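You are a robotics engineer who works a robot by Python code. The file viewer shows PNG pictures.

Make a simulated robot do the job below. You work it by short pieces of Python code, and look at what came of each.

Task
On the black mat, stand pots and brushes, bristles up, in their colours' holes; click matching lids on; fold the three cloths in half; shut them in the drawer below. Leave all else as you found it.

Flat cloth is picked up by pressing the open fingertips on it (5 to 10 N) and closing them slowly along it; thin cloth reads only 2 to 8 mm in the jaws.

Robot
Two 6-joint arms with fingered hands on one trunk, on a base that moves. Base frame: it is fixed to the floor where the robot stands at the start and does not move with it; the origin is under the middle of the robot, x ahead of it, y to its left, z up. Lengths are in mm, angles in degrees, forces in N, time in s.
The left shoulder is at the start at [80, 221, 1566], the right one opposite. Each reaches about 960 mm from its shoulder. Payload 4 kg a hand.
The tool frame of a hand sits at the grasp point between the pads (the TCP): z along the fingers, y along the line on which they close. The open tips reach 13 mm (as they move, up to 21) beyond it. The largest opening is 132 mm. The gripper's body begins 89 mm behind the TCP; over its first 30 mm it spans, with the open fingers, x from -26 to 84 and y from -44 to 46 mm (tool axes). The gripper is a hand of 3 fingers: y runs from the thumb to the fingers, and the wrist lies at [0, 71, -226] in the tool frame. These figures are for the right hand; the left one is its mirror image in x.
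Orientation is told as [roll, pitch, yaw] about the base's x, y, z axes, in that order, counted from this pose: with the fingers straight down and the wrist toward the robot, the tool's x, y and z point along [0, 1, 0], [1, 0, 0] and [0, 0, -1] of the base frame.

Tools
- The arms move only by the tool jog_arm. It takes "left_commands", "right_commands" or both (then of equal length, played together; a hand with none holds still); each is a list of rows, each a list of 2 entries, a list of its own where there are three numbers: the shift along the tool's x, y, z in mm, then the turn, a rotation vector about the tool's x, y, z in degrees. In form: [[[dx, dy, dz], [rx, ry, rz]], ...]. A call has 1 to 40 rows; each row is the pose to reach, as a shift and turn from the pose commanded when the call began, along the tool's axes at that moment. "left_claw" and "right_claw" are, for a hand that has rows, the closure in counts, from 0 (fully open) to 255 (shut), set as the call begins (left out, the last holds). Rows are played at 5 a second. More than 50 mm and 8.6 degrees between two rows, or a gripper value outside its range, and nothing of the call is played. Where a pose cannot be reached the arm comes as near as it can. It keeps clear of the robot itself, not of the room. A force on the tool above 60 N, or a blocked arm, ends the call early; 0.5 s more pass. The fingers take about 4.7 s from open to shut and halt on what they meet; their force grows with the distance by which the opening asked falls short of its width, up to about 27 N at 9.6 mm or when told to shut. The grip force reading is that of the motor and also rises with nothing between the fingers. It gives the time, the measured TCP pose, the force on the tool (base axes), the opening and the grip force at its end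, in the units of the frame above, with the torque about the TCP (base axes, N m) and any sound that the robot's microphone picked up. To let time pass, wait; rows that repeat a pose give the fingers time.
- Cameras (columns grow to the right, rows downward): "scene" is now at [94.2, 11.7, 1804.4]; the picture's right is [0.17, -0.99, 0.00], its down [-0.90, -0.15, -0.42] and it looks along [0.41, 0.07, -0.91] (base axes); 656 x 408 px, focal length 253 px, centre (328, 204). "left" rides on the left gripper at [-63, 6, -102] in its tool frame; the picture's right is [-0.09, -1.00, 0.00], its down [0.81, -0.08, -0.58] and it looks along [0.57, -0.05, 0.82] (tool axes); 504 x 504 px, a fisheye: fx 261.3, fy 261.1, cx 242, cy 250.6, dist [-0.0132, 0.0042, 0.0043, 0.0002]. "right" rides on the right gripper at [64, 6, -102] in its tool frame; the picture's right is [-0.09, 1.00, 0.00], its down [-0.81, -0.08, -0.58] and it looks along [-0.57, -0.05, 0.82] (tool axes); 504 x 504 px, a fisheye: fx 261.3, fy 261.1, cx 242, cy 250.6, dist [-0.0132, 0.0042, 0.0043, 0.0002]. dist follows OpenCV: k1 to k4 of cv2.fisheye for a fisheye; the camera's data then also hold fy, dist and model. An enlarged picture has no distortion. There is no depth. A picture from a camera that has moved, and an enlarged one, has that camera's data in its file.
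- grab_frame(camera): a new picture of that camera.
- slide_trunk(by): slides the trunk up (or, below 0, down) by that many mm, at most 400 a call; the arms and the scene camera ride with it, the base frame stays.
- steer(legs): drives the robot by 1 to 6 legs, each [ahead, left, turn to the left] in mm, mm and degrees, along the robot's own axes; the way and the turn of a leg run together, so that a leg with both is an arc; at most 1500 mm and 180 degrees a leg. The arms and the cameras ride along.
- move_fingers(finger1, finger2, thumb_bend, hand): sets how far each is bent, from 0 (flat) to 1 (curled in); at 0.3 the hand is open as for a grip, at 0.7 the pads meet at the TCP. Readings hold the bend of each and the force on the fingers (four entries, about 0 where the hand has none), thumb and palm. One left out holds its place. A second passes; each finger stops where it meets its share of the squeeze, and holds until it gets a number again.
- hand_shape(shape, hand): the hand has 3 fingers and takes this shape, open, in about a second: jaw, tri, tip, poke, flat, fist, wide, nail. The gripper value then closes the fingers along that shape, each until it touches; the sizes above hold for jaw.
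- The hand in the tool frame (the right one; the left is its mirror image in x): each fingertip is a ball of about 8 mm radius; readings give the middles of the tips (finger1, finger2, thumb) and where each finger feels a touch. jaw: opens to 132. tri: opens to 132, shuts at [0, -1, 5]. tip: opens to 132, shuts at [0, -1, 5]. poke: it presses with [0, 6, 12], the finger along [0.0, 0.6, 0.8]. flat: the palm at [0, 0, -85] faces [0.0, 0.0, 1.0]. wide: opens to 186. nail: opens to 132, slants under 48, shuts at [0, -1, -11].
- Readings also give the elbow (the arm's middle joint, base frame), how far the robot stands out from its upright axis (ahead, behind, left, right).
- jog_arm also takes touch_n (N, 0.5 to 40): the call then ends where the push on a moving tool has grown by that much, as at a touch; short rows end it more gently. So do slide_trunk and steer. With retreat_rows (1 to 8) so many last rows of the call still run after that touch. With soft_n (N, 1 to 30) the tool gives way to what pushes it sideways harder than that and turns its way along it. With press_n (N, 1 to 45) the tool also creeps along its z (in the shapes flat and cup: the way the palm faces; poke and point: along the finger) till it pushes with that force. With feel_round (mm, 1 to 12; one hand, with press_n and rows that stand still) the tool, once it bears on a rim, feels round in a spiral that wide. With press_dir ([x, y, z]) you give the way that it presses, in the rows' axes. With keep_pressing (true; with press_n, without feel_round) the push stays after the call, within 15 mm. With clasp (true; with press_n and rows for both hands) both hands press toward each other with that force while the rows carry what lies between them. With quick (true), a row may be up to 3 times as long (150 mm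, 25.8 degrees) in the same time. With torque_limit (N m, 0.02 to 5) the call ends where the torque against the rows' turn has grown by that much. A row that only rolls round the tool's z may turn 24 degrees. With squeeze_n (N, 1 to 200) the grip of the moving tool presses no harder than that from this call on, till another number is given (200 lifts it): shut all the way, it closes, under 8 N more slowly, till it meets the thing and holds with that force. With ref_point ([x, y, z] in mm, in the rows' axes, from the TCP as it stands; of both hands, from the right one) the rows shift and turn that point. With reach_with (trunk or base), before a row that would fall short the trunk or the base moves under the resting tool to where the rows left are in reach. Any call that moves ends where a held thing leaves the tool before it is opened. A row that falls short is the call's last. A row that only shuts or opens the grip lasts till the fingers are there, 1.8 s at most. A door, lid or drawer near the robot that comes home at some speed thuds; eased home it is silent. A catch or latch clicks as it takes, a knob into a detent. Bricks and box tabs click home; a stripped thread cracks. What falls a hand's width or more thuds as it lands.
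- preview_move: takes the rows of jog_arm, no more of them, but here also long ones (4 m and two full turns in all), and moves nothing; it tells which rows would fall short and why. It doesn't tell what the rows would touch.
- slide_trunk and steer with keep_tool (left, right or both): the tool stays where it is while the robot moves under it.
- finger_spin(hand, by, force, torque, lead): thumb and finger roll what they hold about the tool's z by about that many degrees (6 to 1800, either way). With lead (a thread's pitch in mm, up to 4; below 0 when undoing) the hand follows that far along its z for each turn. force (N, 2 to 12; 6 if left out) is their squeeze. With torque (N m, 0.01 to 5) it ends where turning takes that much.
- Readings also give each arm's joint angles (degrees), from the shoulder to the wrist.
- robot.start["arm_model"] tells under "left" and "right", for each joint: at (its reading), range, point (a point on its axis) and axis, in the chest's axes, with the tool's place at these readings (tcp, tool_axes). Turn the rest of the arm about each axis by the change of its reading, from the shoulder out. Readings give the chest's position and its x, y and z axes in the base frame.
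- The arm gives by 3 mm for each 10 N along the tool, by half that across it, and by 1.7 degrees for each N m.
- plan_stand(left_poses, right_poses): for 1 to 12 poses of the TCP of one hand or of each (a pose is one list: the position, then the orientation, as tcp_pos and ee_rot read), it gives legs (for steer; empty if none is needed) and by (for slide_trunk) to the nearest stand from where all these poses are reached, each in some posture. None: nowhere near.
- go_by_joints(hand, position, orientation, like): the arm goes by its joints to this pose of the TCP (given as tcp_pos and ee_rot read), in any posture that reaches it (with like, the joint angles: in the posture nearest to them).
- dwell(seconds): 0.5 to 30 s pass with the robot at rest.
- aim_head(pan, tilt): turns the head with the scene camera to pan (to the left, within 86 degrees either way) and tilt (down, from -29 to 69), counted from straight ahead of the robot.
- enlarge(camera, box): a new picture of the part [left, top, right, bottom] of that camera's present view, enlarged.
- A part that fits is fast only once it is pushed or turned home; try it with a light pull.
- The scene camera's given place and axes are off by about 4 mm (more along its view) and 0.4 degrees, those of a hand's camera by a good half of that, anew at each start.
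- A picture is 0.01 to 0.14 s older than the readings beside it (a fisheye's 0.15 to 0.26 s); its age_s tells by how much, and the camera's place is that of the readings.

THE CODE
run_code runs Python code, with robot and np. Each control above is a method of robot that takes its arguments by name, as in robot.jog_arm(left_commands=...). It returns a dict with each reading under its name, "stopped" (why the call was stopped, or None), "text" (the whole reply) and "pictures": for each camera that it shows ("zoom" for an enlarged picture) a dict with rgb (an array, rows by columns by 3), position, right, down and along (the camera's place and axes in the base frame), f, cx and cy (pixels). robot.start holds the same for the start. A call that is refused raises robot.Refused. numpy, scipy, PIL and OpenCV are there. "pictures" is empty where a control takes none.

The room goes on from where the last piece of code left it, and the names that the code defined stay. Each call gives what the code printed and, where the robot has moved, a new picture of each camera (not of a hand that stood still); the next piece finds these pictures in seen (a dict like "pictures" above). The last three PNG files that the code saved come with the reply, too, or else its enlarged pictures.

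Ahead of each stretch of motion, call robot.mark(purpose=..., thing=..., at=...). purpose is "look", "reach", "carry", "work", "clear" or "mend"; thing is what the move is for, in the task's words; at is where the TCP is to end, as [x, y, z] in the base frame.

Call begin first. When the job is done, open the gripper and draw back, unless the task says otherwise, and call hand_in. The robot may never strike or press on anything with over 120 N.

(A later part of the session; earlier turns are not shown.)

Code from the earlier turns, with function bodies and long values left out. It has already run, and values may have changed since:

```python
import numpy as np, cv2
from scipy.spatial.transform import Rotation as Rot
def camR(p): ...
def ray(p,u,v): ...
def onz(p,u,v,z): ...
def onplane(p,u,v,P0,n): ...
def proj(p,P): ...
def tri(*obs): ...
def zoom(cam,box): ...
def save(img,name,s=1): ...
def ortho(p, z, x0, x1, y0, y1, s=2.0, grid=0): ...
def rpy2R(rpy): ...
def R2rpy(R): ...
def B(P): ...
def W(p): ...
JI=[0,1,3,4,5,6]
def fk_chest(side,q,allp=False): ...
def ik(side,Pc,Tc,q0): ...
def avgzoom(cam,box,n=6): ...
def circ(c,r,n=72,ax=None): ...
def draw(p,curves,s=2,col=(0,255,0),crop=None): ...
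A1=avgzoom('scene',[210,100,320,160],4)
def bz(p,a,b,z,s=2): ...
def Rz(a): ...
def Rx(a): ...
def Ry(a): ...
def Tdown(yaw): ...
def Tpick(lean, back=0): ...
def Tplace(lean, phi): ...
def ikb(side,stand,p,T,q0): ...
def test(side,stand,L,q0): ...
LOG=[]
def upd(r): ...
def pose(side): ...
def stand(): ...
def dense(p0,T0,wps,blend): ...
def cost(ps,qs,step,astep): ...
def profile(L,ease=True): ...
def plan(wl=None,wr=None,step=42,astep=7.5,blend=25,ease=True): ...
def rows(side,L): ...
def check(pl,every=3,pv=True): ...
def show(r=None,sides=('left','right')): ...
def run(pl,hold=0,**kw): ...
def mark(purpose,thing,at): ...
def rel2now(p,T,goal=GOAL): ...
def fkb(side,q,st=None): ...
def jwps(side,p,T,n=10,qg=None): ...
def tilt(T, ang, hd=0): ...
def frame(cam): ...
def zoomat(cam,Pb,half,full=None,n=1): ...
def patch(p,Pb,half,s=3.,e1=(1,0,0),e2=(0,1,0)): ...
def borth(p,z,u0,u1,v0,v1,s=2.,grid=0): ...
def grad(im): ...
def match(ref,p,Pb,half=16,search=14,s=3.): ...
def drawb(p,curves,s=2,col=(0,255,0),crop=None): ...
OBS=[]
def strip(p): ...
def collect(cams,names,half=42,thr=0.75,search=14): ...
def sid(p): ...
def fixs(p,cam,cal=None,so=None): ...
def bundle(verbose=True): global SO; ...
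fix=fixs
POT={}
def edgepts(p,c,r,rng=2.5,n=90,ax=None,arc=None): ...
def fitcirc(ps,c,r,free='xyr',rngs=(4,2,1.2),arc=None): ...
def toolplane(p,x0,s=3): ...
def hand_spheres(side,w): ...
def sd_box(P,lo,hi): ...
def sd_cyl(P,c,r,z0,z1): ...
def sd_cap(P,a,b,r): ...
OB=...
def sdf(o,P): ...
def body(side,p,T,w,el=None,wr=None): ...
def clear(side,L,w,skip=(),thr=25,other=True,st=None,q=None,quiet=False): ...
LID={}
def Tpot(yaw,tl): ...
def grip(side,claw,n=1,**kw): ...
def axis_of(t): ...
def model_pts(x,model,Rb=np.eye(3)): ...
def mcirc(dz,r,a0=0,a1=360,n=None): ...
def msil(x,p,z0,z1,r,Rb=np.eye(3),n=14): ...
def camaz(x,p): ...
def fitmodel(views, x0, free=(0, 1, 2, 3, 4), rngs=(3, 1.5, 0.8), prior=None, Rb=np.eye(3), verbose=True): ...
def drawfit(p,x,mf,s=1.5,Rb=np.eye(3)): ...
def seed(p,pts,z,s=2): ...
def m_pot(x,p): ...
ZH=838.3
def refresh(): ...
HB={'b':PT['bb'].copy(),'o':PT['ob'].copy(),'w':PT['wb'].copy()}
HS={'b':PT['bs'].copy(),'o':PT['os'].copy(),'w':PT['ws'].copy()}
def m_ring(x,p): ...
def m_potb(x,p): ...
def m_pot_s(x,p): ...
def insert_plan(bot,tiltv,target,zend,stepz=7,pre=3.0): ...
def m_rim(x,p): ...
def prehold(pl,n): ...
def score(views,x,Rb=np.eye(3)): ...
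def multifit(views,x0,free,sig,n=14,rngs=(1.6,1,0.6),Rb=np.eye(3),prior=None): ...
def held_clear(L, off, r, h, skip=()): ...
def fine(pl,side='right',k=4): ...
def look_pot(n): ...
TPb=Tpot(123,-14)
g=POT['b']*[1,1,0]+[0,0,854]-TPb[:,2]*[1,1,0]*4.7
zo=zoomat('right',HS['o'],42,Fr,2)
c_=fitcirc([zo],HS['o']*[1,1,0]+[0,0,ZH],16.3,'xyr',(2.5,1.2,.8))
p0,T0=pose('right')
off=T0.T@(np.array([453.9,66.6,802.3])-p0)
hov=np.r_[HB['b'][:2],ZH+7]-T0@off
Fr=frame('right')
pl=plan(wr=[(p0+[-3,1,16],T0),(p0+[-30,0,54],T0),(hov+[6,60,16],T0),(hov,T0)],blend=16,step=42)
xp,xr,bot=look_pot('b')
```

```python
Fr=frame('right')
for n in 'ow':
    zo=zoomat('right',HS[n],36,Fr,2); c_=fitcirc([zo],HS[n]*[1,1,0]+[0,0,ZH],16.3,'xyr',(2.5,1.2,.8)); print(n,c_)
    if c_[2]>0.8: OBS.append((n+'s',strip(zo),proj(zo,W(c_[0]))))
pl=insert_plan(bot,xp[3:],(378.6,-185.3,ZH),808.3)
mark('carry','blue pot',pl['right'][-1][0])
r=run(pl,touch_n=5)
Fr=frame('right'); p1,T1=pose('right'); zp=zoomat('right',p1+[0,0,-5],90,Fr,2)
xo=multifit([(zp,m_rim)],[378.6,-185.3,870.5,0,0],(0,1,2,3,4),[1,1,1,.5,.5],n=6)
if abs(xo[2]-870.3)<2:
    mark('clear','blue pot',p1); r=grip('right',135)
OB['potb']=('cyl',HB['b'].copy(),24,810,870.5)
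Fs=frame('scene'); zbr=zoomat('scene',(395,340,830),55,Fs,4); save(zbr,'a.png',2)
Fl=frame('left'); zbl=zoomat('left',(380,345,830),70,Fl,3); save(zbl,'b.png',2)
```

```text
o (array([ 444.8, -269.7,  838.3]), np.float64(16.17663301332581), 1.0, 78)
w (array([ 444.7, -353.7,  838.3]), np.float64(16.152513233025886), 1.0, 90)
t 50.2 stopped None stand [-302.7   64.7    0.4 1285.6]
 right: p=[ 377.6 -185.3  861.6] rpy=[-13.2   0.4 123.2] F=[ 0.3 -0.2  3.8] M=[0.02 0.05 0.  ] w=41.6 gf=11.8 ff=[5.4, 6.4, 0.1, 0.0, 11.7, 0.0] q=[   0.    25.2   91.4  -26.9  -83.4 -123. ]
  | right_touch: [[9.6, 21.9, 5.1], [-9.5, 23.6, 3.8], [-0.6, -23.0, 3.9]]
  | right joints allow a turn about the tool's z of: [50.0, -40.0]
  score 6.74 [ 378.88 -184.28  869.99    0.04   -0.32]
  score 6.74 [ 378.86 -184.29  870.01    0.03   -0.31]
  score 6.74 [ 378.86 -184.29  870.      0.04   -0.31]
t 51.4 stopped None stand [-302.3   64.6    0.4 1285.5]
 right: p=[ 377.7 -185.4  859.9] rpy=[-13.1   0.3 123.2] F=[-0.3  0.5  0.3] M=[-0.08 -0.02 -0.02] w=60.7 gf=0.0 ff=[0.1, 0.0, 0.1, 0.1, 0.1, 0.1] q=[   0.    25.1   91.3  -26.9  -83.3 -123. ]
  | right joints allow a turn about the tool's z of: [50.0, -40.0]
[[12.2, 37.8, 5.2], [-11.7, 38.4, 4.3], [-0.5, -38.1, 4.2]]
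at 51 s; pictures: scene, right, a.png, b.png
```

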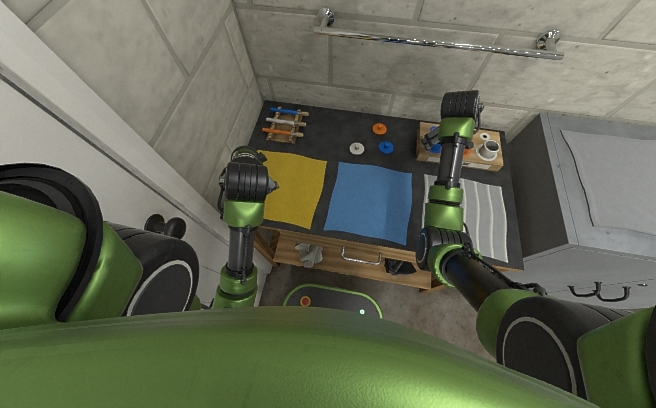

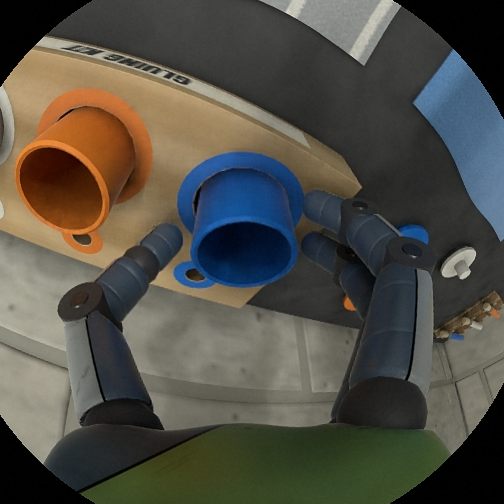

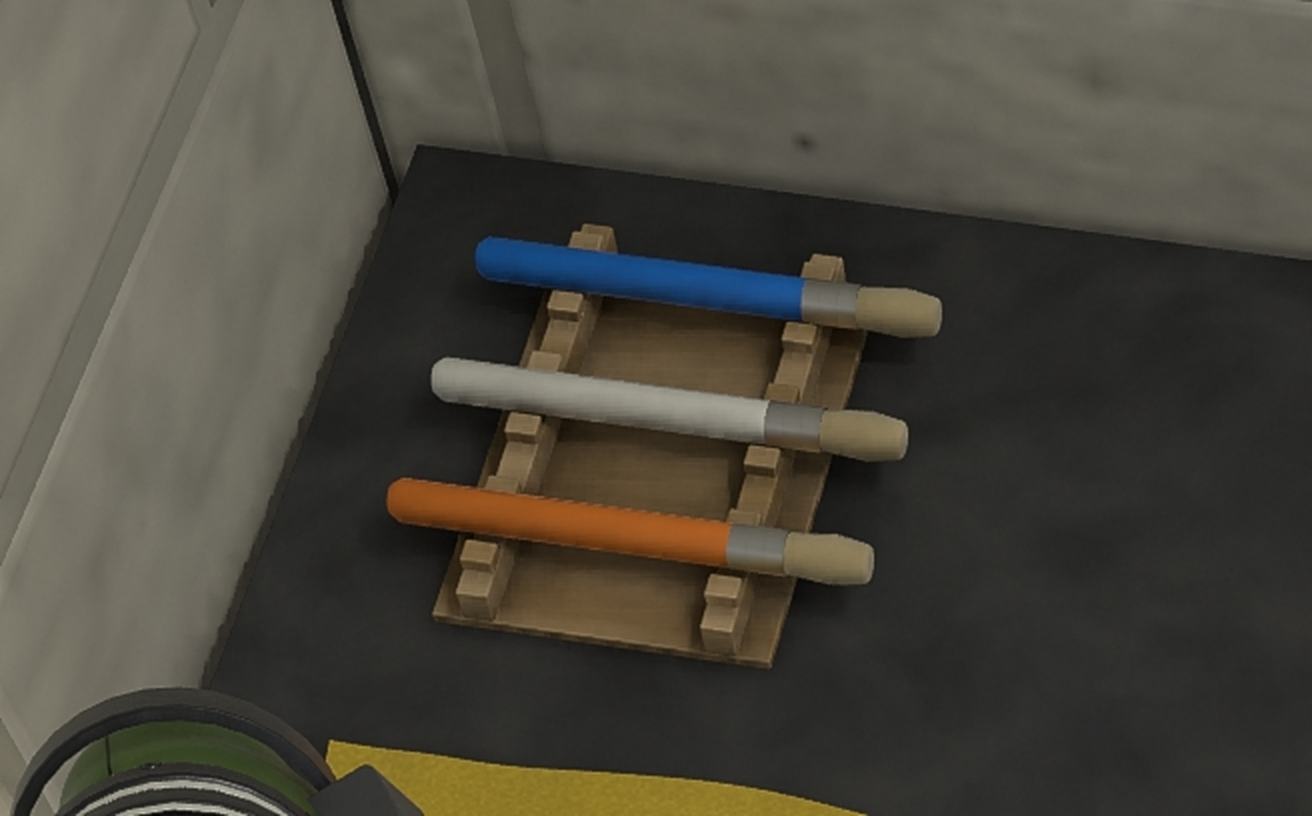

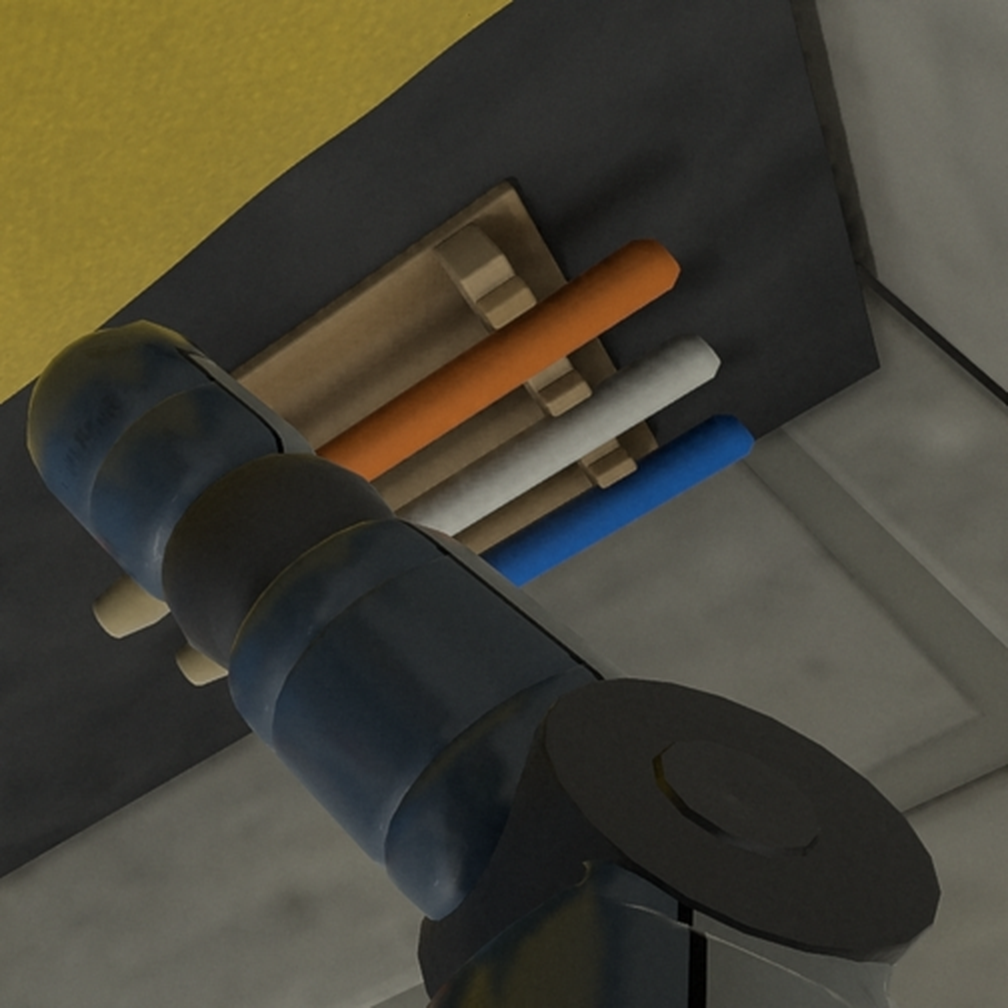

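```python
collect(('left',),['yFL','yFR','bFL'],half=50,thr=0.85,search=6)
collect(('right',),['sFL','bFR'],half=50,thr=0.85,search=6)
bundle(); refresh()
zbr=fix(zbr,'scene'); zbl=fix(zbl,'left'); A1f=fix(A1,'scene')
h=.5
ends={'o':((388,500),(673,253),(85,512),(873,561)),'w':((432,380),(713,347),(101,421),(907,439)),'b':((476,258),(747,425),(117,328),(941,315))}
BR={}
for n,(a,b,c,d) in ends.items():
    X,e=tri((zbr,a[0]*h,a[1]*h),(zbl,b[0]*h,b[1]*h),(A1f,c[0]*h,c[1]*h)); X=B(X); Y=bz(zbr,*d,X[2]); BR[n]=(X,Y); print(n,X,e,Y,np.linalg.norm(X-Y))
z=BR['o'][0][2]
print('ferrule',bz(zbr,727,546,z),bz(zbr,785,551,z),'width',bz(zbr,600,501,z)-bz(zbr,596,549,z))
print('rack corner',B(tri((zbr,433*h,615*h),(zbl,511*h,188*h))[0]), bz(zbr,771,663,806))
print('support top L',B(tri((zbr,459*h,598*h),(zbl,497*h,256*h))[0]))
save(np.hstack([borth(zbr,z,320,480,240,430,3,10),borth(zbr,z-8,320,480,240,430,3,10)]),'a.png')
```

```text
left yFL [ 0.4 -0.1] 0.94 
left yFR [-0.2  2.5] 0.93 
left bFL [-0.1  2.7] 0.93 
right sFL [-0.  -1.8] 0.93 
right bFR [-0.4 -2.3] 0.87 
scene [  1.19  -0.29 -11.79   0.18  -0.26   0.06]
left [-0.11 -0.1   0.77 -0.07  0.47 -0.03]
right [-0.58 -0.56 -1.81 -0.05  0.11 -0.3 ]
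SO [ 0.01 -0.89  0.  ] rms 0.6645555161431534 max 2.705329586110591 89
[('bFR', 'right', np.int64(88), np.float64(2.7)), ('sFL', 'right', np.int64(79), np.float64(2.3)), ('sFL', 'right', np.int64(87), np.float64(1.7)), ('yFR', 'left', np.int64(52), np.float64(1.5)), ('wb', 'right', np.int64(77), np.float64(1.4)), ('ws', 'right', np.int64(78), np.float64(1.4))]
yFL [279.  417.5 805.8]
yFR [276.8 167.8 803. ]
yNL [ 27.4 424.5 803.5]
bFL [280.6 127.9 803.1]
bFR [ 276.9 -121.9  804.2]
bNR [  23.5 -115.   802.5]
sFL [ 280.4 -162.6  803.9]
sFR [ 276.3 -411.8  803.1]
sNR [  25.2 -405.6  800.3]
bs [ 445.9 -184.   838.7]
os [ 446.2 -269.4  837.8]
ws [ 445.6 -353.4  838.9]
bb [ 379.2 -184.4  838.4]
ob [ 378.8 -269.2  838.4]
wb [ 378.7 -353.8  838.6]
o [353.3 416.2 826.6] [0.5, 0.0, 0.5] [355.4 267.5 826.6] 148.68082891241315
w [400.8 416.  826.6] [0.5, 0.0, 0.5] [402.6 267.4 826.6] 148.6718497757137
b [452.1 416.6 825.5] [0.4, 0.1, 0.5] [453.8 267.8 825.5] 148.86849712206117
ferrule [353.5 311.4 826.6] [354.6 294.  826.6] width [17.8  3.4  0. ]
rack corner [329.5 399.9 805.6] [329.2 294.9 806. ]
support top L [327.5 388.5 818.7]
at 51 s; pictures: a.png
```

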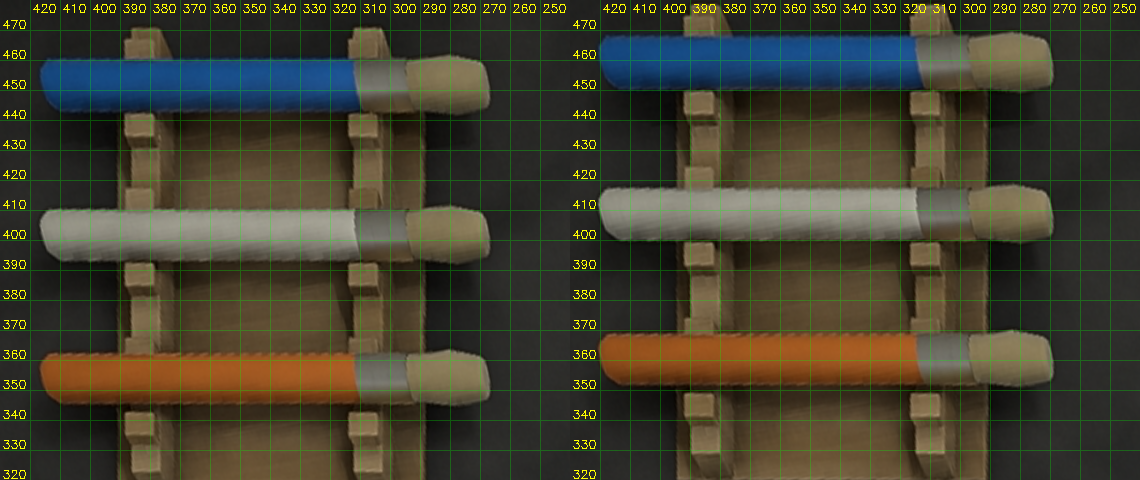

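```python
BU={'o':354.0,'w':401.6,'b':452.0}; ZB=826.5
for n in 'owb': OB['br'+n]=('cap',(BU[n],410,ZB),(BU[n],274,ZB),6.7)
OB['rack']=('box',(329,295,799),(468,400,806)); OB['sup1']=('box',(329,384,799),(468,393,826)); OB['sup2']=('box',(329,308,799),(468,318,826))
Fs=frame('scene')
for z in (150,250): print('base front',B(onz(Fs,333,285,z)),B(onz(Fs,290,292,z)))
def gp(n,T,v=343): return np.array([BU[n],v,ZB])-T[:,2]*4.7
for st in (stand(),(-262,80,0.4,1285),(-262,80,0.4,1245)):
    print('stand',np.array(st))
    for lean,back in ((15,15),(20,15),(20,20)):
        T=Tpick(lean,back); print(lean,back)
        for n,sk in (('o',['bro']),('w',['bro','brw']),('b',['bro','brw','brb'])):
            q=clear('right',[(gp(n,T),T)],26,skip=sk,st=st,q=np.array([-38,45,0,50,-25,-45,-120]),other=False,thr=12)
```

```text
base front [-43.5  84.2 150. ] [-117.   298.3  150. ]
base front [-56.   83.4 250. ] [-124.1  282.1  250. ]
stand [-302.3   64.6    0.4 1285.5]
15 15
 right n=1 ikerr=0.0 qmin=[ -44.   44.   49.  -36.  -47. -118.] qmax=[ -44.   44.   49.  -36.  -47. -118.] dq=0 {'sup2': (1.5, 'tip', 0), 'rack': (3.8, 'tip', 0), 'mat': (6.8, 'tip', 0)}
 right n=1 ikerr=0.0 qmin=[ -41.   56.   26.  -41.  -36. -111.] qmax=[ -41.   56.   26.  -41.  -36. -111.] dq=0 {'sup2': (1.0, 'tip', 0), 'rack': (3.8, 'tip', 0), 'mat': (6.8, 'tip', 0)}
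 right n=1 ikerr=25.9 qmin=[ -38.   63.   12.  -51.  -26. -101.] qmax=[ -38.   63.   12.  -51.  -26. -101.] dq=0 {'sup2': (1.0, 'tip', 0), 'rack': (3.8, 'tip', 0), 'mat': (6.8, 'tip', 0)}
20 15
 right n=1 ikerr=0.0 qmin=[ -42.   41.   53.  -31.  -44. -120.] qmax=[ -42.   41.   53.  -31.  -44. -120.] dq=0 {'sup2': (0.8, 'tip', 0), 'rack': (2.8, 'tip', 0), 'mat': (5.8, 'tip', 0)}
 right n=1 ikerr=0.0 qmin=[ -40.   51.   34.  -34.  -35. -116.] qmax=[ -40.   51.   34.  -34.  -35. -116.] dq=0 {'sup2': (0.0, 'fing', 0), 'rack': (2.8, 'tip', 0), 'mat': (5.8, 'tip', 0)}
 right n=1 ikerr=19.9 qmin=[ -37.   62.   12.  -48.  -22. -101.] qmax=[ -37.   62.   12.  -48.  -22. -101.] dq=0 {'sup2': (0.0, 'fing', 0), 'rack': (2.8, 'tip', 0), 'mat': (5.8, 'tip', 0)}
20 20
 right n=1 ikerr=0.0 qmin=[ -44.   38.   56.  -38.  -41. -116.] qmax=[ -44.   38.   56.  -38.  -41. -116.] dq=0 {'sup2': (0.7, 'tip', 0), 'rack': (1.2, 'tip', 0), 'mat': (4.2, 'tip', 0)}
 right n=1 ikerr=0.0 qmin=[ -41.   48.   39.  -41.  -33. -111.] qmax=[ -41.   48.   39.  -41.  -33. -111.] dq=0 {'sup2': (-2.3, 'fing', 0), 'rack': (1.2, 'tip', 0), 'mat': (4.2, 'tip', 0)}
 right n=1 ikerr=13.8 qmin=[-38.  61.  12. -61. -21. -90.] qmax=[-38.  61.  12. -61. -21. -90.] dq=0 {'sup2': (-2.3, 'fing', 0), 'rack': (1.2, 'tip', 0), 'mat': (4.2, 'tip', 0)}
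stand [-262.    80.     0.4 1285. ]
15 15
 right n=1 ikerr=0.0 qmin=[ -46.   35.   65.  -34.  -53. -121.] qmax=[ -46.   35.   65.  -34.  -53. -121.] dq=0 {'sup2': (1.5, 'tip', 0), 'rack': (3.8, 'tip', 0), 'mat': (6.8, 'tip', 0)}
 right n=1 ikerr=0.0 qmin=[ -42.   42.   52.  -34.  -47. -121.] qmax=[ -42.   42.   52.  -34.  -47. -121.] dq=0 {'sup2': (1.0, 'tip', 0), 'rack': (3.8, 'tip', 0), 'mat': (6.8, 'tip', 0)}
 right n=1 ikerr=0.0 qmin=[ -39.   55.   29.  -39.  -36. -115.] qmax=[ -39.   55.   29.  -39.  -36. -115.] dq=0 {'sup2': (1.0, 'tip', 0), 'rack': (3.8, 'tip', 0), 'mat': (6.8, 'tip', 0)}
20 15
 right n=1 ikerr=0.0 qmin=[ -44.   33.   68.  -30.  -50. -122.] qmax=[ -44.   33.   68.  -30.  -50. -122.] dq=0 {'sup2': (0.8, 'tip', 0), 'rack': (2.8, 'tip', 0), 'mat': (5.8, 'tip', 0)}
 right n=1 ikerr=0.0 qmin=[ -41.   40.   56.  -29.  -44. -122.] qmax=[ -41.   40.   56.  -29.  -44. -122.] dq=0 {'sup2': (0.0, 'fing', 0), 'rack': (2.8, 'tip', 0), 'mat': (5.8, 'tip', 0)}
 right n=1 ikerr=0.0 qmin=[ -38.   50.   36.  -32.  -34. -119.] qmax=[ -38.   50.   36.  -32.  -34. -119.] dq=0 {'sup2': (0.0, 'fing', 0), 'rack': (2.8, 'tip', 0), 'mat': (5.8, 'tip', 0)}
20 20
 right n=1 ikerr=0.0 qmin=[ -45.   31.   69.  -36.  -46. -118.] qmax=[ -45.   31.   69.  -36.  -46. -118.] dq=0 {'sup2': (0.7, 'tip', 0), 'rack': (1.2, 'tip', 0), 'mat': (4.2, 'tip', 0)}
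 right n=1 ikerr=0.0 qmin=[ -42.   37.   58.  -35.  -41. -118.] qmax=[ -42.   37.   58.  -35.  -41. -118.] dq=0 {'sup2': (-2.3, 'fing', 0), 'rack': (1.2, 'tip', 0), 'mat': (4.2, 'tip', 0)}
 right n=1 ikerr=0.0 qmin=[ -39.   47.   41.  -38.  -33. -115.] qmax=[ -39.   47.   41.  -38.  -33. -115.] dq=0 {'sup2': (-2.3, 'fing', 0), 'rack': (1.2, 'tip', 0), 'mat': (4.2, 'tip', 0)}
stand [-262.    80.     0.4 1245. ]
15 15
 right n=1 ikerr=0.0 qmin=[ -46.   36.   70.  -32.  -58. -125.] qmax=[ -46.   36.   70.  -32.  -58. -125.] dq=0 {'sup2': (1.5, 'tip', 0), 'rack': (3.8, 'tip', 0), 'mat': (6.8, 'tip', 0)}
 right n=1 ikerr=0.0 qmin=[ -42.   43.   58.  -31.  -52. -125.] qmax=[ -42.   43.   58.  -31.  -52. -125.] dq=0 {'sup2': (1.0, 'tip', 0), 'rack': (3.8, 'tip', 0), 'mat': (6.8, 'tip', 0)}
 right n=1 ikerr=0.0 qmin=[ -39.   52.   40.  -32.  -43. -123.] qmax=[ -39.   52.   40.  -32.  -43. -123.] dq=0 {'sup2': (1.0, 'tip', 0), 'rack': (3.8, 'tip', 0), 'mat': (6.8, 'tip', 0)}
20 15
 right n=1 ikerr=0.0 qmin=[ -44.   34.   73.  -28.  -55. -126.] qmax=[ -44.   34.   73.  -28.  -55. -126.] dq=0 {'sup2': (0.8, 'tip', 0), 'rack': (2.8, 'tip', 0), 'mat': (5.8, 'tip', 0)}
 right n=1 ikerr=0.0 qmin=[ -41.   40.   62.  -26.  -49. -126.] qmax=[ -41.   40.   62.  -26.  -49. -126.] dq=0 {'sup2': (0.0, 'fing', 0), 'rack': (2.8, 'tip', 0), 'mat': (5.8, 'tip', 0)}
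 right n=1 ikerr=0.0 qmin=[ -38.   49.   45.  -27.  -41. -125.] qmax=[ -38.   49.   45.  -27.  -41. -125.] dq=0 {'sup2': (0.0, 'fing', 0), 'rack': (2.8, 'tip', 0), 'mat': (5.8, 'tip', 0)}
20 20
 right n=1 ikerr=0.0 qmin=[ -45.   32.   75.  -33.  -52. -123.] qmax=[ -45.   32.   75.  -33.  -52. -123.] dq=0 {'sup2': (0.7, 'tip', 0), 'rack': (1.2, 'tip', 0), 'mat': (4.2, 'tip', 0)}
 right n=1 ikerr=0.0 qmin=[ -42.   38.   64.  -32.  -46. -123.] qmax=[ -42.   38.   64.  -32.  -46. -123.] dq=0 {'sup2': (-2.3, 'fing', 0), 'rack': (1.2, 'tip', 0), 'mat': (4.2, 'tip', 0)}
 right n=1 ikerr=0.0 qmin=[ -39.   46.   49.  -32.  -39. -122.] qmax=[ -39.   46.   49.  -32.  -39. -122.] dq=0 {'sup2': (-2.3, 'fing', 0), 'rack': (1.2, 'tip', 0), 'mat': (4.2, 'tip', 0)}
at 51 s; pictures: none, as the robot has not moved
```

```python
ST2=(-262,80,0.4,1285.5); LEAN=17; VG=346
Tp=Tpick(LEAN,6); ax_t=Tp.T@np.array([0,-1.,0]); print('axis in tool',np.round(ax_t,3))
def place_pose(n,phi,zb,T=None):
    T=Tplace(LEAN,phi); c=np.r_[HS[n][:2],zb+(416-VG)]; return c-T[:,2]*4.7,T
for n in 'wob':
    for phi in (-30,-15,0,15):
        print(n,phi,end=''); clear('right',[place_pose(n,phi,811)],34,st=ST2,q=np.array([10,12,0,94,60,-60,45]),other=False,thr=20)
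def sim(L,q,st):
    for i,(p,T) in enumerate(L):
        q1,e,el,wr=ikb('right',st,p,T,q); print(f' {i:2d} p={p} e={e:4.1f} dq={np.abs(q1-q).max():3.0f} q={q1[JI].round()} el={el.round()} wr={wr.round()}'); q=q1
a=(gp('o',Tp,VG)+[0,0,50],Tp); b=place_pose('o',0,860)
ps,qs=dense(*a,[b],0); L=[(ps[i],Rot.from_quat(qs[i]).as_matrix()) for i in np.linspace(0,len(ps)-1,16).astype(int)]
print(np.degrees(Rot.from_matrix(a[1].T@b[1]).magnitude()))
sim(L,np.array([-46,35,0,65,-30,-55,-121]),ST2)
```

```text
axis in tool [ 1.  -0.  -0.3]
w -30 right n=1 ikerr=0.0 qmin=[ 23.   8.  93.  55. -41.  46.] qmax=[ 23.   8.  93.  55. -41.  46.] dq=0 {'potw': (-1.9, 'fing', 0), 'poto': (17.0, 'body', 0)}
w -15 right n=1 ikerr=0.0 qmin=[ 30.  12.  88.  68. -60.  31.] qmax=[ 30.  12.  88.  68. -60.  31.] dq=0 {'potw': (4.9, 'fing', 0), 'poto': (17.9, 'fing', 0)}
w 0 right n=1 ikerr=0.0 qmin=[ 35.  18.  79.  75. -78.  22.] qmax=[ 35.  18.  79.  75. -78.  22.] dq=0 {'poto': (17.7, 'fing', 0), 'potw': (18.4, 'fing', 0)}
w 15 right n=1 ikerr=0.0 qmin=[ 38.  27.  65.  77. -95.  13.] qmax=[ 38.  27.  65.  77. -95.  13.] dq=0 {'cab': (-11.4, 'wrist', 0), 'potw': (15.7, 'fing', 0)}
o -30 right n=1 ikerr=0.0 qmin=[ 12.   5.  97.  42. -33.  58.] qmax=[ 12.   5.  97.  42. -33.  58.] dq=0 {'poto': (-1.9, 'fing', 0), 'potb': (17.0, 'body', 0)}
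o -15 right n=1 ikerr=0.0 qmin=[ 20.   6.  95.  63. -51.  38.] qmax=[ 20.   6.  95.  63. -51.  38.] dq=0 {'poto': (5.2, 'fing', 0), 'potw': (17.9, 'fing', 0), 'potb': (17.9, 'fing', 0)}
o 0 right n=1 ikerr=0.0 qmin=[ 26.  11.  89.  72. -71.  27.] qmax=[ 26.  11.  89.  72. -71.  27.] dq=0 {'potw': (6.9, 'fing', 0), 'potb': (17.8, 'fing', 0), 'poto': (18.7, 'fing', 0)}
o 15 right n=1 ikerr=0.0 qmin=[ 31.  19.  78.  77. -88.  19.] qmax=[ 31.  19.  78.  77. -88.  19.] dq=0 {'potw': (6.2, 'fing', 0), 'poto': (15.5, 'fing', 0)}
b -30 right n=1 ikerr=0.0 qmin=[ -0.   3.  99.  23. -27.  78.] qmax=[ -0.   3.  99.  23. -27.  78.] dq=0 {'potb': (-1.9, 'fing', 0)}
b -15 right n=1 ikerr=0.0 qmin=[  8.   3.  99.  54. -42.  46.] qmax=[  8.   3.  99.  54. -42.  46.] dq=0 {'potb': (4.9, 'fing', 0), 'poto': (18.2, 'fing', 0)}
b 0 right n=1 ikerr=0.0 qmin=[ 16.   7.  95.  68. -61.  32.] qmax=[ 16.   7.  95.  68. -61.  32.] dq=0 {'poto': (7.1, 'fing', 0), 'potb': (18.3, 'fing', 0)}
b 15 right n=1 ikerr=0.0 qmin=[ 22.  13.  86.  75. -80.  23.] qmax=[ 22.  13.  86.  75. -80.  23.] dq=0 {'poto': (6.2, 'fing', 0), 'potb': (15.6, 'fing', 0)}
116.59850574030654
  0 p=[353.5 344.6 881. ] e= 0.0 dq=  8 q=[ -43.   41.   66.  -22.  -63. -129.] el=[  15.   46. 1026.] wr=[ 261.  279. 1088.]
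  1 p=[359.3 304.2 884.3] e= 0.0 dq= 10 q=[ -41.   36.   74.  -21.  -63. -139.] el=[   6.   26. 1006.] wr=[ 256.  248. 1089.]
  2 p=[365.1 263.7 887.6] e= 0.0 dq= 10 q=[ -39.   32.   81.  -21.  -63. -148.] el=[ -4.   6. 989.] wr=[ 250.  216. 1089.]
  3 p=[371.  222.2 891. ] e= 0.0 dq= 10 q=[ -37.   28.   87.  -19.  -62. -158.] el=[-15. -14. 974.] wr=[ 244.  182. 1087.]
  4 p=[376.8 181.7 894.3] e= 0.0 dq= 10 q=[ -34.   24.   93.  -17.  -60. -169.] el=[-27. -34. 960.] wr=[ 238.  148. 1083.]
  5 p=[382.7 140.3 897.7] e=18.5 dq=  4 q=[ -33.   20.   97.  -20.  -57. -172.] el=[-44. -50. 948.] wr=[ 225.  125. 1072.]
  6 p=[388.5  99.8 901.1] e=42.7 dq=  7 q=[ -32.   16.  100.  -27.  -51. -172.] el=[-65. -67. 936.] wr=[ 209.  107. 1050.]
  7 p=[394.5  58.4 904.5] e=64.1 dq=  9 q=[ -31.   11.  102.  -34.  -42. -172.] el=[-90. -85. 925.] wr=[ 193.   84. 1021.]
  8 p=[400.3  17.9 907.8] e=81.0 dq= 11 q=[ -28.    6.  102.  -42.  -32. -172.] el=[-114. -104.  917.] wr=[182.  56. 988.]
  9 p=[406.2 -23.6 911.2] e=93.7 dq= 13 q=[ -23.    2.  101.  -50.  -19. -172.] el=[-136. -121.  912.] wr=[176.  17. 952.]
 10 p=[412.  -64.1 914.5] e=101.2 dq= 14 q=[ -17.   -1.   99.  -59.   -4. -172.] el=[-152. -132.  910.] wr=[177. -31. 921.]
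 11 p=[ 417.9 -105.5  917.9] e= 0.0 dq= 84 q=[   0.    5.  111. -141.   51.  -88.] el=[-111. -141.  916.] wr=[ 213. -142. 1031.]
 12 p=[ 423.7 -146.   921.2] e= 0.0 dq= 16 q=[   7.    5.  109. -131.   55. -104.] el=[-111. -150.  916.] wr=[ 214. -189. 1022.]
 13 p=[ 429.6 -187.4  924.6] e= 0.0 dq= 15 q=[  14.    7.  106. -122.   60. -119.] el=[-105. -160.  917.] wr=[ 216. -239. 1013.]
 14 p=[ 435.4 -227.9  928. ] e= 0.0 dq= 13 q=[  20.    9.  101. -115.   67. -133.] el=[ -93. -174.  921.] wr=[ 220. -288. 1005.]
 15 p=[ 441.3 -269.4  931.4] e= 0.0 dq= 13 q=[  26.   12.   96. -110.   73. -145.] el=[ -77. -193.  928.] wr=[ 226. -340.  997.]
at 51 s; pictures: none, as the robot has not moved
```

```python
def jpath(side,qa,qb,st,n=20):
    return [fkb(side,np.array(qa)+(np.array(qb)-qa)*t,st) for t in np.linspace(0,1,n+1)]
st=stand()
qa,e,_,_=ikb('right',st,*a,np.array([-46,35,0,65,-30,-55,-121]))
for qg in ([20,10,0,90,72,-70,27],[20,10,0,90,-110,70,-150]):
    qb,e,_,_=ikb('right',st,*b,np.array(qg,float)); L=jpath('right',qa,qb,st)
    tot=sum(np.degrees(Rot.from_matrix(L[i][1].T@L[i+1][1]).magnitude()) for i in range(len(L)-1)); print('branch',qb[JI],'total turn',tot)
    for p,T in L[::2]: print('  ',p.round(),'z',T[:,2].round(2).tolist(),'brush',(T@ax_t).round(2).tolist())
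    p0,T0=pose('right')
    pre=[(p0+[0,0,60],T0),a]
    print(robot.preview_move(right_commands=rows('right',pre+L[1:]))['text'][:600])
```

```text
branch [ 22.6  17.   89.1  68.8 -69.2  34.3] total turn 246.43089134132555
   [354. 345. 881.] z [0.1, 0.29, -0.95] brush [-0.0, -1.0, 0.0]
   [378. 319. 880.] z [0.07, 0.55, -0.83] brush [-0.3, -0.91, -0.28]
   [409. 284. 891.] z [0.13, 0.75, -0.65] brush [-0.6, -0.67, -0.45]
   [443. 236. 909.] z [0.28, 0.86, -0.43] brush [-0.82, -0.31, -0.48]
   [476. 173. 929.] z [0.47, 0.85, -0.23] brush [-0.92, 0.07, -0.37]
   [502.  97. 945.] z [0.67, 0.74, -0.08] brush [-0.9, 0.4, -0.15]
   [516.  14. 954.] z [0.83, 0.56, 0.0] brush [-0.77, 0.62, 0.15]
   [517. -71. 955.] z [0.93, 0.36, 0.01] brush [-0.57, 0.67, 0.47]
   [ 503. -150.  949.] z [0.98, 0.17, -0.06] brush [-0.35, 0.56, 0.75]
   [ 477. -217.  940.] z [0.98, 0.05, -0.17] brush [-0.15, 0.32, 0.93]
   [ 441. -269.  931.] z [0.96, 0.0, -0.29] brush [-0.0, -0.0, 1.0]
right hand would fall short: row 20, 21, 22 (row 20: joint 6 at its end (1 is at the shoulder); short by 13.0 mm and 112.0 degrees; another posture of the arm reaches the last pose; with reach_with the robot looks for a place from which the rows are in reach)
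right fingertips at the last pose, as now bent (base frame): [[1044.0, -2.0, 941.0], [1038.0, -5.0, 918.0], [1024.0, 72.0, 930.0]]
branch [  22.6   17.    89.1 -111.2   69.2 -145.7] total turn 144.27817591165234
   [354. 345. 881.] z [0.1, 0.29, -0.95] brush [-0.0, -1.0, 0.0]
   [443. 272. 899.] z [0.36, 0.26, -0.9] brush [-0.03, -1.0, 0.02]
   [510. 192. 927.] z [0.58, 0.19, -0.79] brush [-0.05, -0.99, 0.09]
   [554. 112. 959.] z [0.75, 0.11, -0.65] brush [-0.07, -0.98, 0.2]
   [576.  37. 988.] z [0.86, 0.04, -0.5] brush [-0.1, -0.94, 0.34]
   [ 580.  -29. 1011.] z [0.93, -0.01, -0.36] brush [-0.13, -0.86, 0.49]
   [ 570.  -86. 1022.] z [0.97, -0.03, -0.24] brush [-0.16, -0.74, 0.65]
   [ 550. -136. 1019.] z [0.98, -0.03, -0.17] brush [-0.17, -0.59, 0.79]
   [ 522. -181. 1002.] z [0.99, -0.01, -0.16] brush [-0.16, -0.4, 0.9]
   [ 486. -225.  971.] z [0.98, 0.0, -0.2] brush [-0.1, -0.2, 0.98]
   [ 441. -269.  931.] z [0.96, 0.0, -0.29] brush [-0.0, -0.0, 1.0]
every row is in reach
right fingertips at the last pose, as now bent (base frame): [[1044.0, -2.0, 941.0], [1038.0, -5.0, 918.0], [1024.0, 72.0, 930.0]]
at 51 s; pictures: scene
```

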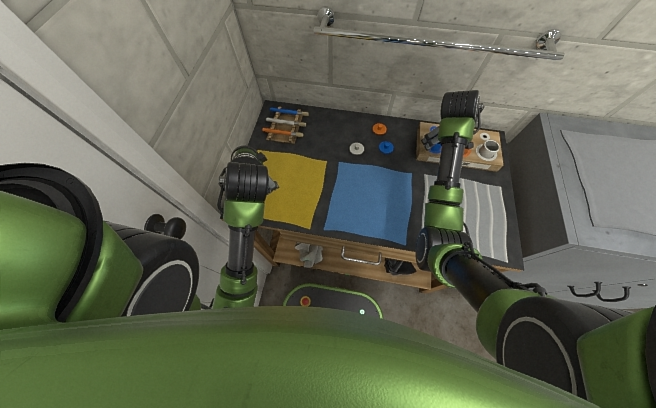

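```python
errs=[]
for l in LOG:
    ax=np.array(l['chest axes']).T; P,T=fk_chest('right',l['right_joint angles']); P=ax@P+l['chest position']; T=ax@T
    errs.append([*(P-l['right_tcp_pos']),np.degrees(Rot.from_matrix(T.T@rpy2R(l['right_ee_rot'])).magnitude())])
print(np.abs(np.array(errs)).max(0))
VG=346; Tp=Tpick(LEAN,5); g=gp('o',Tp,VG)
hov=g+[0,0,48]; shift=np.array([40,15,0.])
p0,T0=pose('right')
pl=plan(wr=[(p0+[-3,0,56],T0),((335,150,915),Rz(-22)@Tp),(hov-shift,Tp)],blend=22,step=44)
clear('right',fine(pl,k=2),60)
print('after shift'); clear('right',[(hov-shift,Tp),(g-shift,Tp)],28,skip=list(OB),thr=200)
mark('reach','orange brush',hov)
r=run(pl)
```

```text
[3.  2.1 2.5 0.2]
 right n=30 ikerr=0.0 qmin=[ -43.   26.   65.  -27.  -90. -129.] qmax=[   0.   41.   99.  -21.  -63. -124.] dq=3 {'potb': (5.5, 'tip', 0), 'holder': (17.0, 'tip', 0), 'poto': (19.5, 'tip', 0)}
after shift
 right n=2 ikerr=0.0 qmin=[ -43.   40.   59.  -22.  -63. -129.] qmax=[ -43.   41.   65.  -21.  -56. -126.] dq=7 {'other': (52.4, 'arm', 0)}
t 55.8 stopped None stand [-302.4   66.1    0.4 1285.5]
 right: p=[314.3 329.1 880.8] rpy=[-17.    5.  179.9] F=[ 0.2 -0.8  0.1] M=[0.1  0.04 0.03] w=61.1 gf=0.0 ff=[0.0, 0.0, 0.0, 0.1, 0.1, 0.0] q=[ -42.8   40.7   66.5  -20.9  -63.9 -129.4]
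  | right joints allow a turn about the tool's z of: [80.0, -30.0]
at 56 s; pictures: scene, right
```

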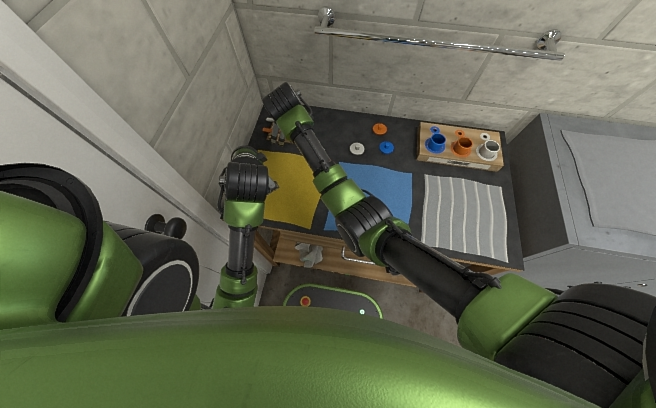

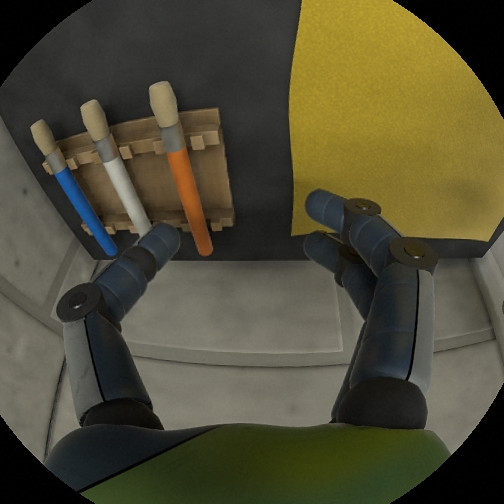

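```python
Fr=frame('right'); zb0=zoomat('right',(400,345,826),100,Fr,2)
mark('reach','orange brush',hov)
r=upd(robot.steer(legs=[[40,15,0]])); show(r)
Fr=frame('right'); zb1=zoomat('right',(385,345,826),110,Fr,2)
def brlines(n,u=None,z=ZB):
    u=u or BU[n]; return [np.array([[u,416,z],[u,268,z]]),circ((u,311.5,z),6.5,ax=(0,1,0)),circ((u,413,z),6.5,ax=(0,1,0))]
save(drawb(zb1,sum([brlines(n) for n in 'owb'],[]),2),'a.png')
```

```text
t 58.5 stopped stopped in leg 1: the robot was blocked (the scanner: something stands in the base's way); the commanded pose is now the measured one stand [-280.3   74.3    0.3 1285.5]
 left: p=[144.4 327.8 916.5] rpy=[  13.1   15.2 -137.9] F=[ 0.4  0.8 -0.9] M=[-0.08 -0.   -0.05] w=53.8 gf=0.1 ff=[0.0, 0.0, 0.0, 0.1, 0.0, 0.1] q=[  -4.   -15.4  146.7  -28.   -80.8 -139.8]
 right: p=[336.4 337.3 880.7] rpy=[-17.    5.  179.9] F=[-0.3 -0.8  0.1] M=[ 0.1  -0.03  0.01] w=61.1 gf=0.0 ff=[0.0, 0.1, 0.0, 0.0, 0.1, 0.0] q=[ -42.8   40.7   66.4  -20.9  -63.9 -129.4]
  | stops so far: 1
  | stopped in leg 1: the robot was blocked (the scanner: something stands in the base's way); the commanded pose is now the measured one
at 58 s; pictures: scene, right, left, a.png
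```

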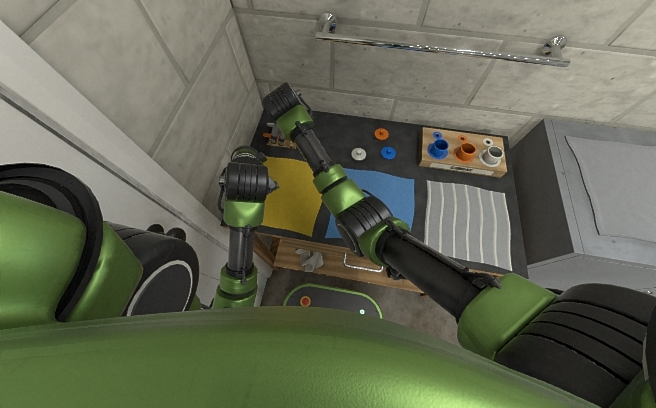

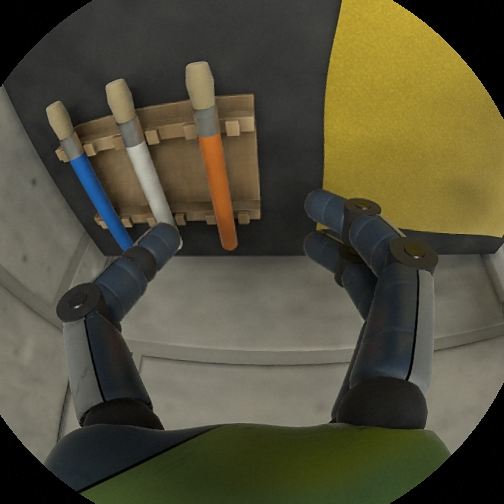

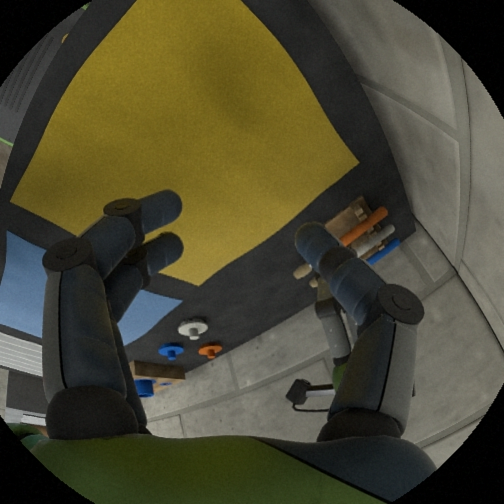

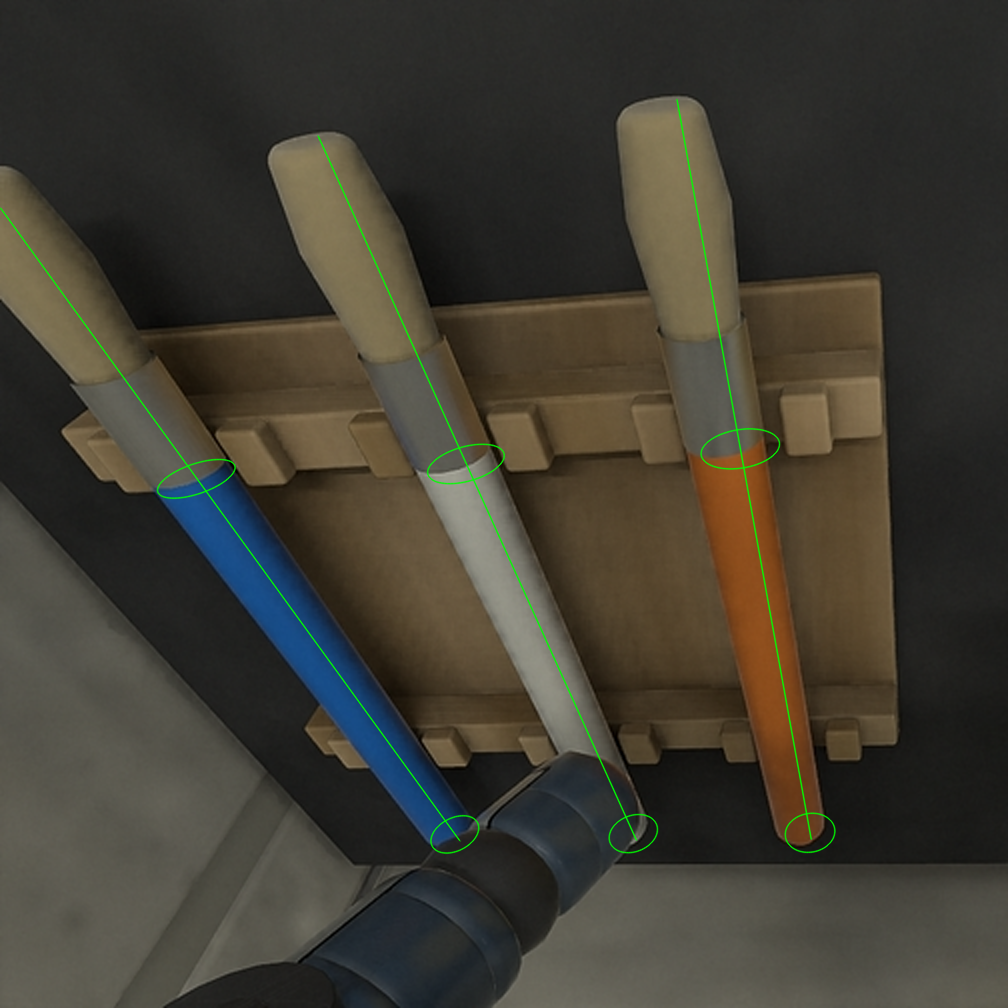

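```python
Rbr=Rx(90)   # model z -> -v
print(Rbr@[0,0,1])
RBR=6.5
def m_brl(x,p): return msil(x,p,10,95,RBR,Rb=Rbr,n=30)
Fl=frame('left'); zbl2=zoomat('left',(380,345,830),70,Fl,3)
for n in 'owb':
    print(n)
    for vs,nm in (([zb1,zbl2],'R1+L'),([zb1,zbr],'R1+S'),([zb0,zb1],'R0+R1')):
        x=fitmodel([(p,m_brl) for p in vs],[BU[n]+2,416,825,0,0],free=(0,2),rngs=(2.5,1.5,0.8),Rb=Rbr)
    for rr in (6.3,6.5,6.8):
        RBR=rr; x=fitmodel([(zb1,m_brl)],[BU[n]+2,416,825,0,0],free=(0,2),rngs=(2.5,1.5,0.8),Rb=Rbr)
    RBR=6.5
```

```text
[ 0. -1.  0.]
o
 fit [356.88 416.   823.99   0.     0.  ] inl 0.91 104
 fit [357.35 416.   821.96   0.     0.  ] inl 0.84 117
 fit [356.64 416.   825.     0.     0.  ] inl 0.94 120
 fit [356.03 416.   827.52   0.     0.  ] inl 0.98 60
 fit [357.11 416.   823.05   0.     0.  ] inl 0.87 60
 fit [358.55 416.   817.08   0.     0.  ] inl 0.95 60
w
 fit [404.86 416.   824.03   0.     0.  ] inl 0.9 88
 fit [406.9  416.   820.41   0.     0.  ] inl 0.62 112
 fit [404.35 416.   824.91   0.     0.  ] inl 0.89 107
 fit [402.49 416.   828.     0.     0.  ] inl 0.96 50
 fit [404.91 416.   823.94   0.     0.  ] inl 0.9 51
 fit [408.59 416.   817.78   0.     0.  ] inl 0.96 53
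b
 fit [454.88 416.   824.11   0.     0.  ] inl 0.89 95
 fit [454.73 416.   824.2    0.     0.  ] inl 0.47 118
 fit [453.72 416.   825.37   0.     0.  ] inl 0.86 119
 fit [450.76 416.   828.37   0.     0.  ] inl 0.92 60
 fit [455.08 416.   823.9    0.     0.  ] inl 0.93 60
 fit [461.5  416.   817.27   0.     0.  ] inl 0.93 59
at 58 s; pictures: 313_zoom.png, 314_zoom.png, 315_zoom.png
```

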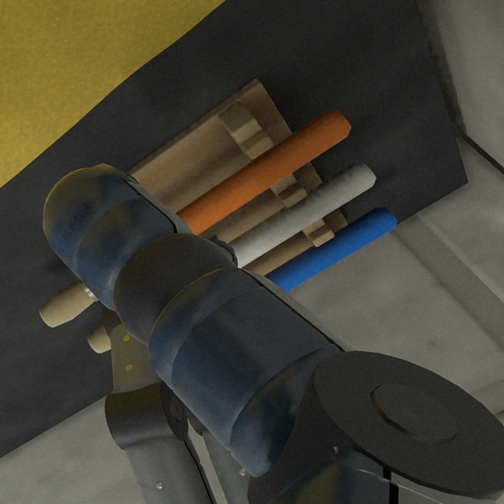

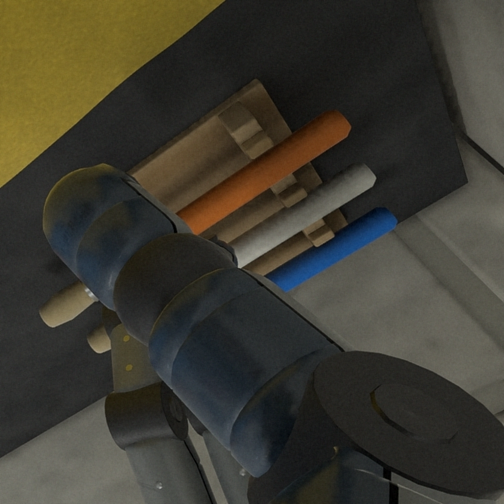

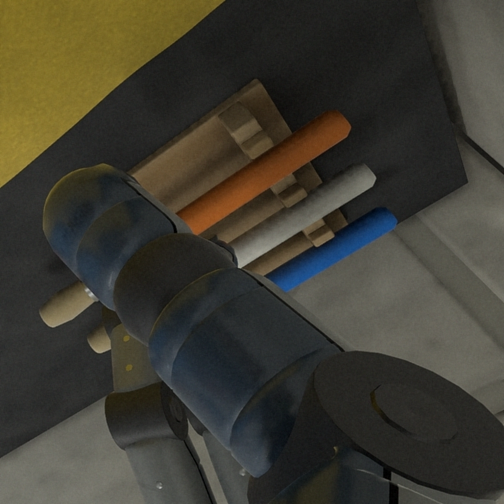

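```python
BU={'o':356.9,'w':404.8,'b':454.8}; ZB=824.2
for n in 'owb': OB['br'+n]=('cap',(BU[n],410,ZB),(BU[n],274,ZB),6.7)
OB['rack']=('box',(331,295,799),(470,400,805.5)); OB['sup1']=('box',(331,384,799),(470,393,824)); OB['sup2']=('box',(331,308,799),(470,318,824))
def claw(w): return int(round((132-w)/132*255))
VG=347; g=gp('o',Tp,VG)+[0,0,0.5]
pl=plan(wr=[(g+[-1,-3,32],Tp),(g,Tp)],blend=14,step=11)
clear('right',pl['right'],27,thr=15)
for bk in (10,15,20):
    T=Tpick(LEAN,bk); print('blue',bk,end=''); clear('right',[(gp('b',T,VG),T),(gp('b',T,VG)+[-10,0,30],T)],24,skip=['bro','brw','brb'],thr=15)
mark('reach','orange brush',g)
r=run(pl,right_claw=claw(27))
```

```text
right n=7 ikerr=0.0 qmin=[ -43.   42.   50.  -23.  -62. -129.] qmax=[ -42.   45.   64.  -21.  -52. -125.] dq=3 {'rack': (5.5, 'tip', 6), 'sup2': (5.8, 'tip', 6), 'bro': (6.5, 'tip', 5), 'mat': (8.0, 'tip', 6), 'brw': (8.9, 'tip', 6)}
blue 10 right n=2 ikerr=16.8 qmin=[ -38.   63.   12.  -38.  -32. -115.] qmax=[ -37.   66.   12.  -34.  -27. -111.] dq=5 {'rack': (3.5, 'tip', 0), 'sup2': (4.9, 'tip', 0), 'mat': (6.0, 'tip', 0)}
blue 15 right n=2 ikerr=9.6 qmin=[ -39.   57.   12.  -48.  -36. -117.] qmax=[ -38.   62.   27.  -36.  -26. -102.] dq=15 {'rack': (1.9, 'tip', 0), 'sup2': (4.0, 'fing', 0), 'mat': (4.4, 'tip', 0)}
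blue 20 right n=2 ikerr=3.4 qmin=[ -40.   53.   12.  -60.  -35. -114.] qmax=[-39.  61.  35. -41. -25. -93.] dq=23 {'rack': (0.3, 'tip', 0), 'sup2': (2.2, 'fing', 0), 'mat': (2.8, 'tip', 0)}
t 60.4 stopped None stand [-280.2   74.3    0.3 1285.5]
 right: p=[356.2 345.7 829.2] rpy=[-17.    5.  179.9] F=[ 0.3 -1.   0.6] M=[0.12 0.09 0.05] w=26.1 gf=0.0 ff=[0.1, 0.0, 0.0, 0.0, 0.1, 0.1] q=[ -42.1   43.9   52.   -22.9  -53.2 -125.2]
  | right joints allow a turn about the tool's z of: [40.0, -30.0]
  | stops so far: 1
at 60 s; pictures: scene, right
```

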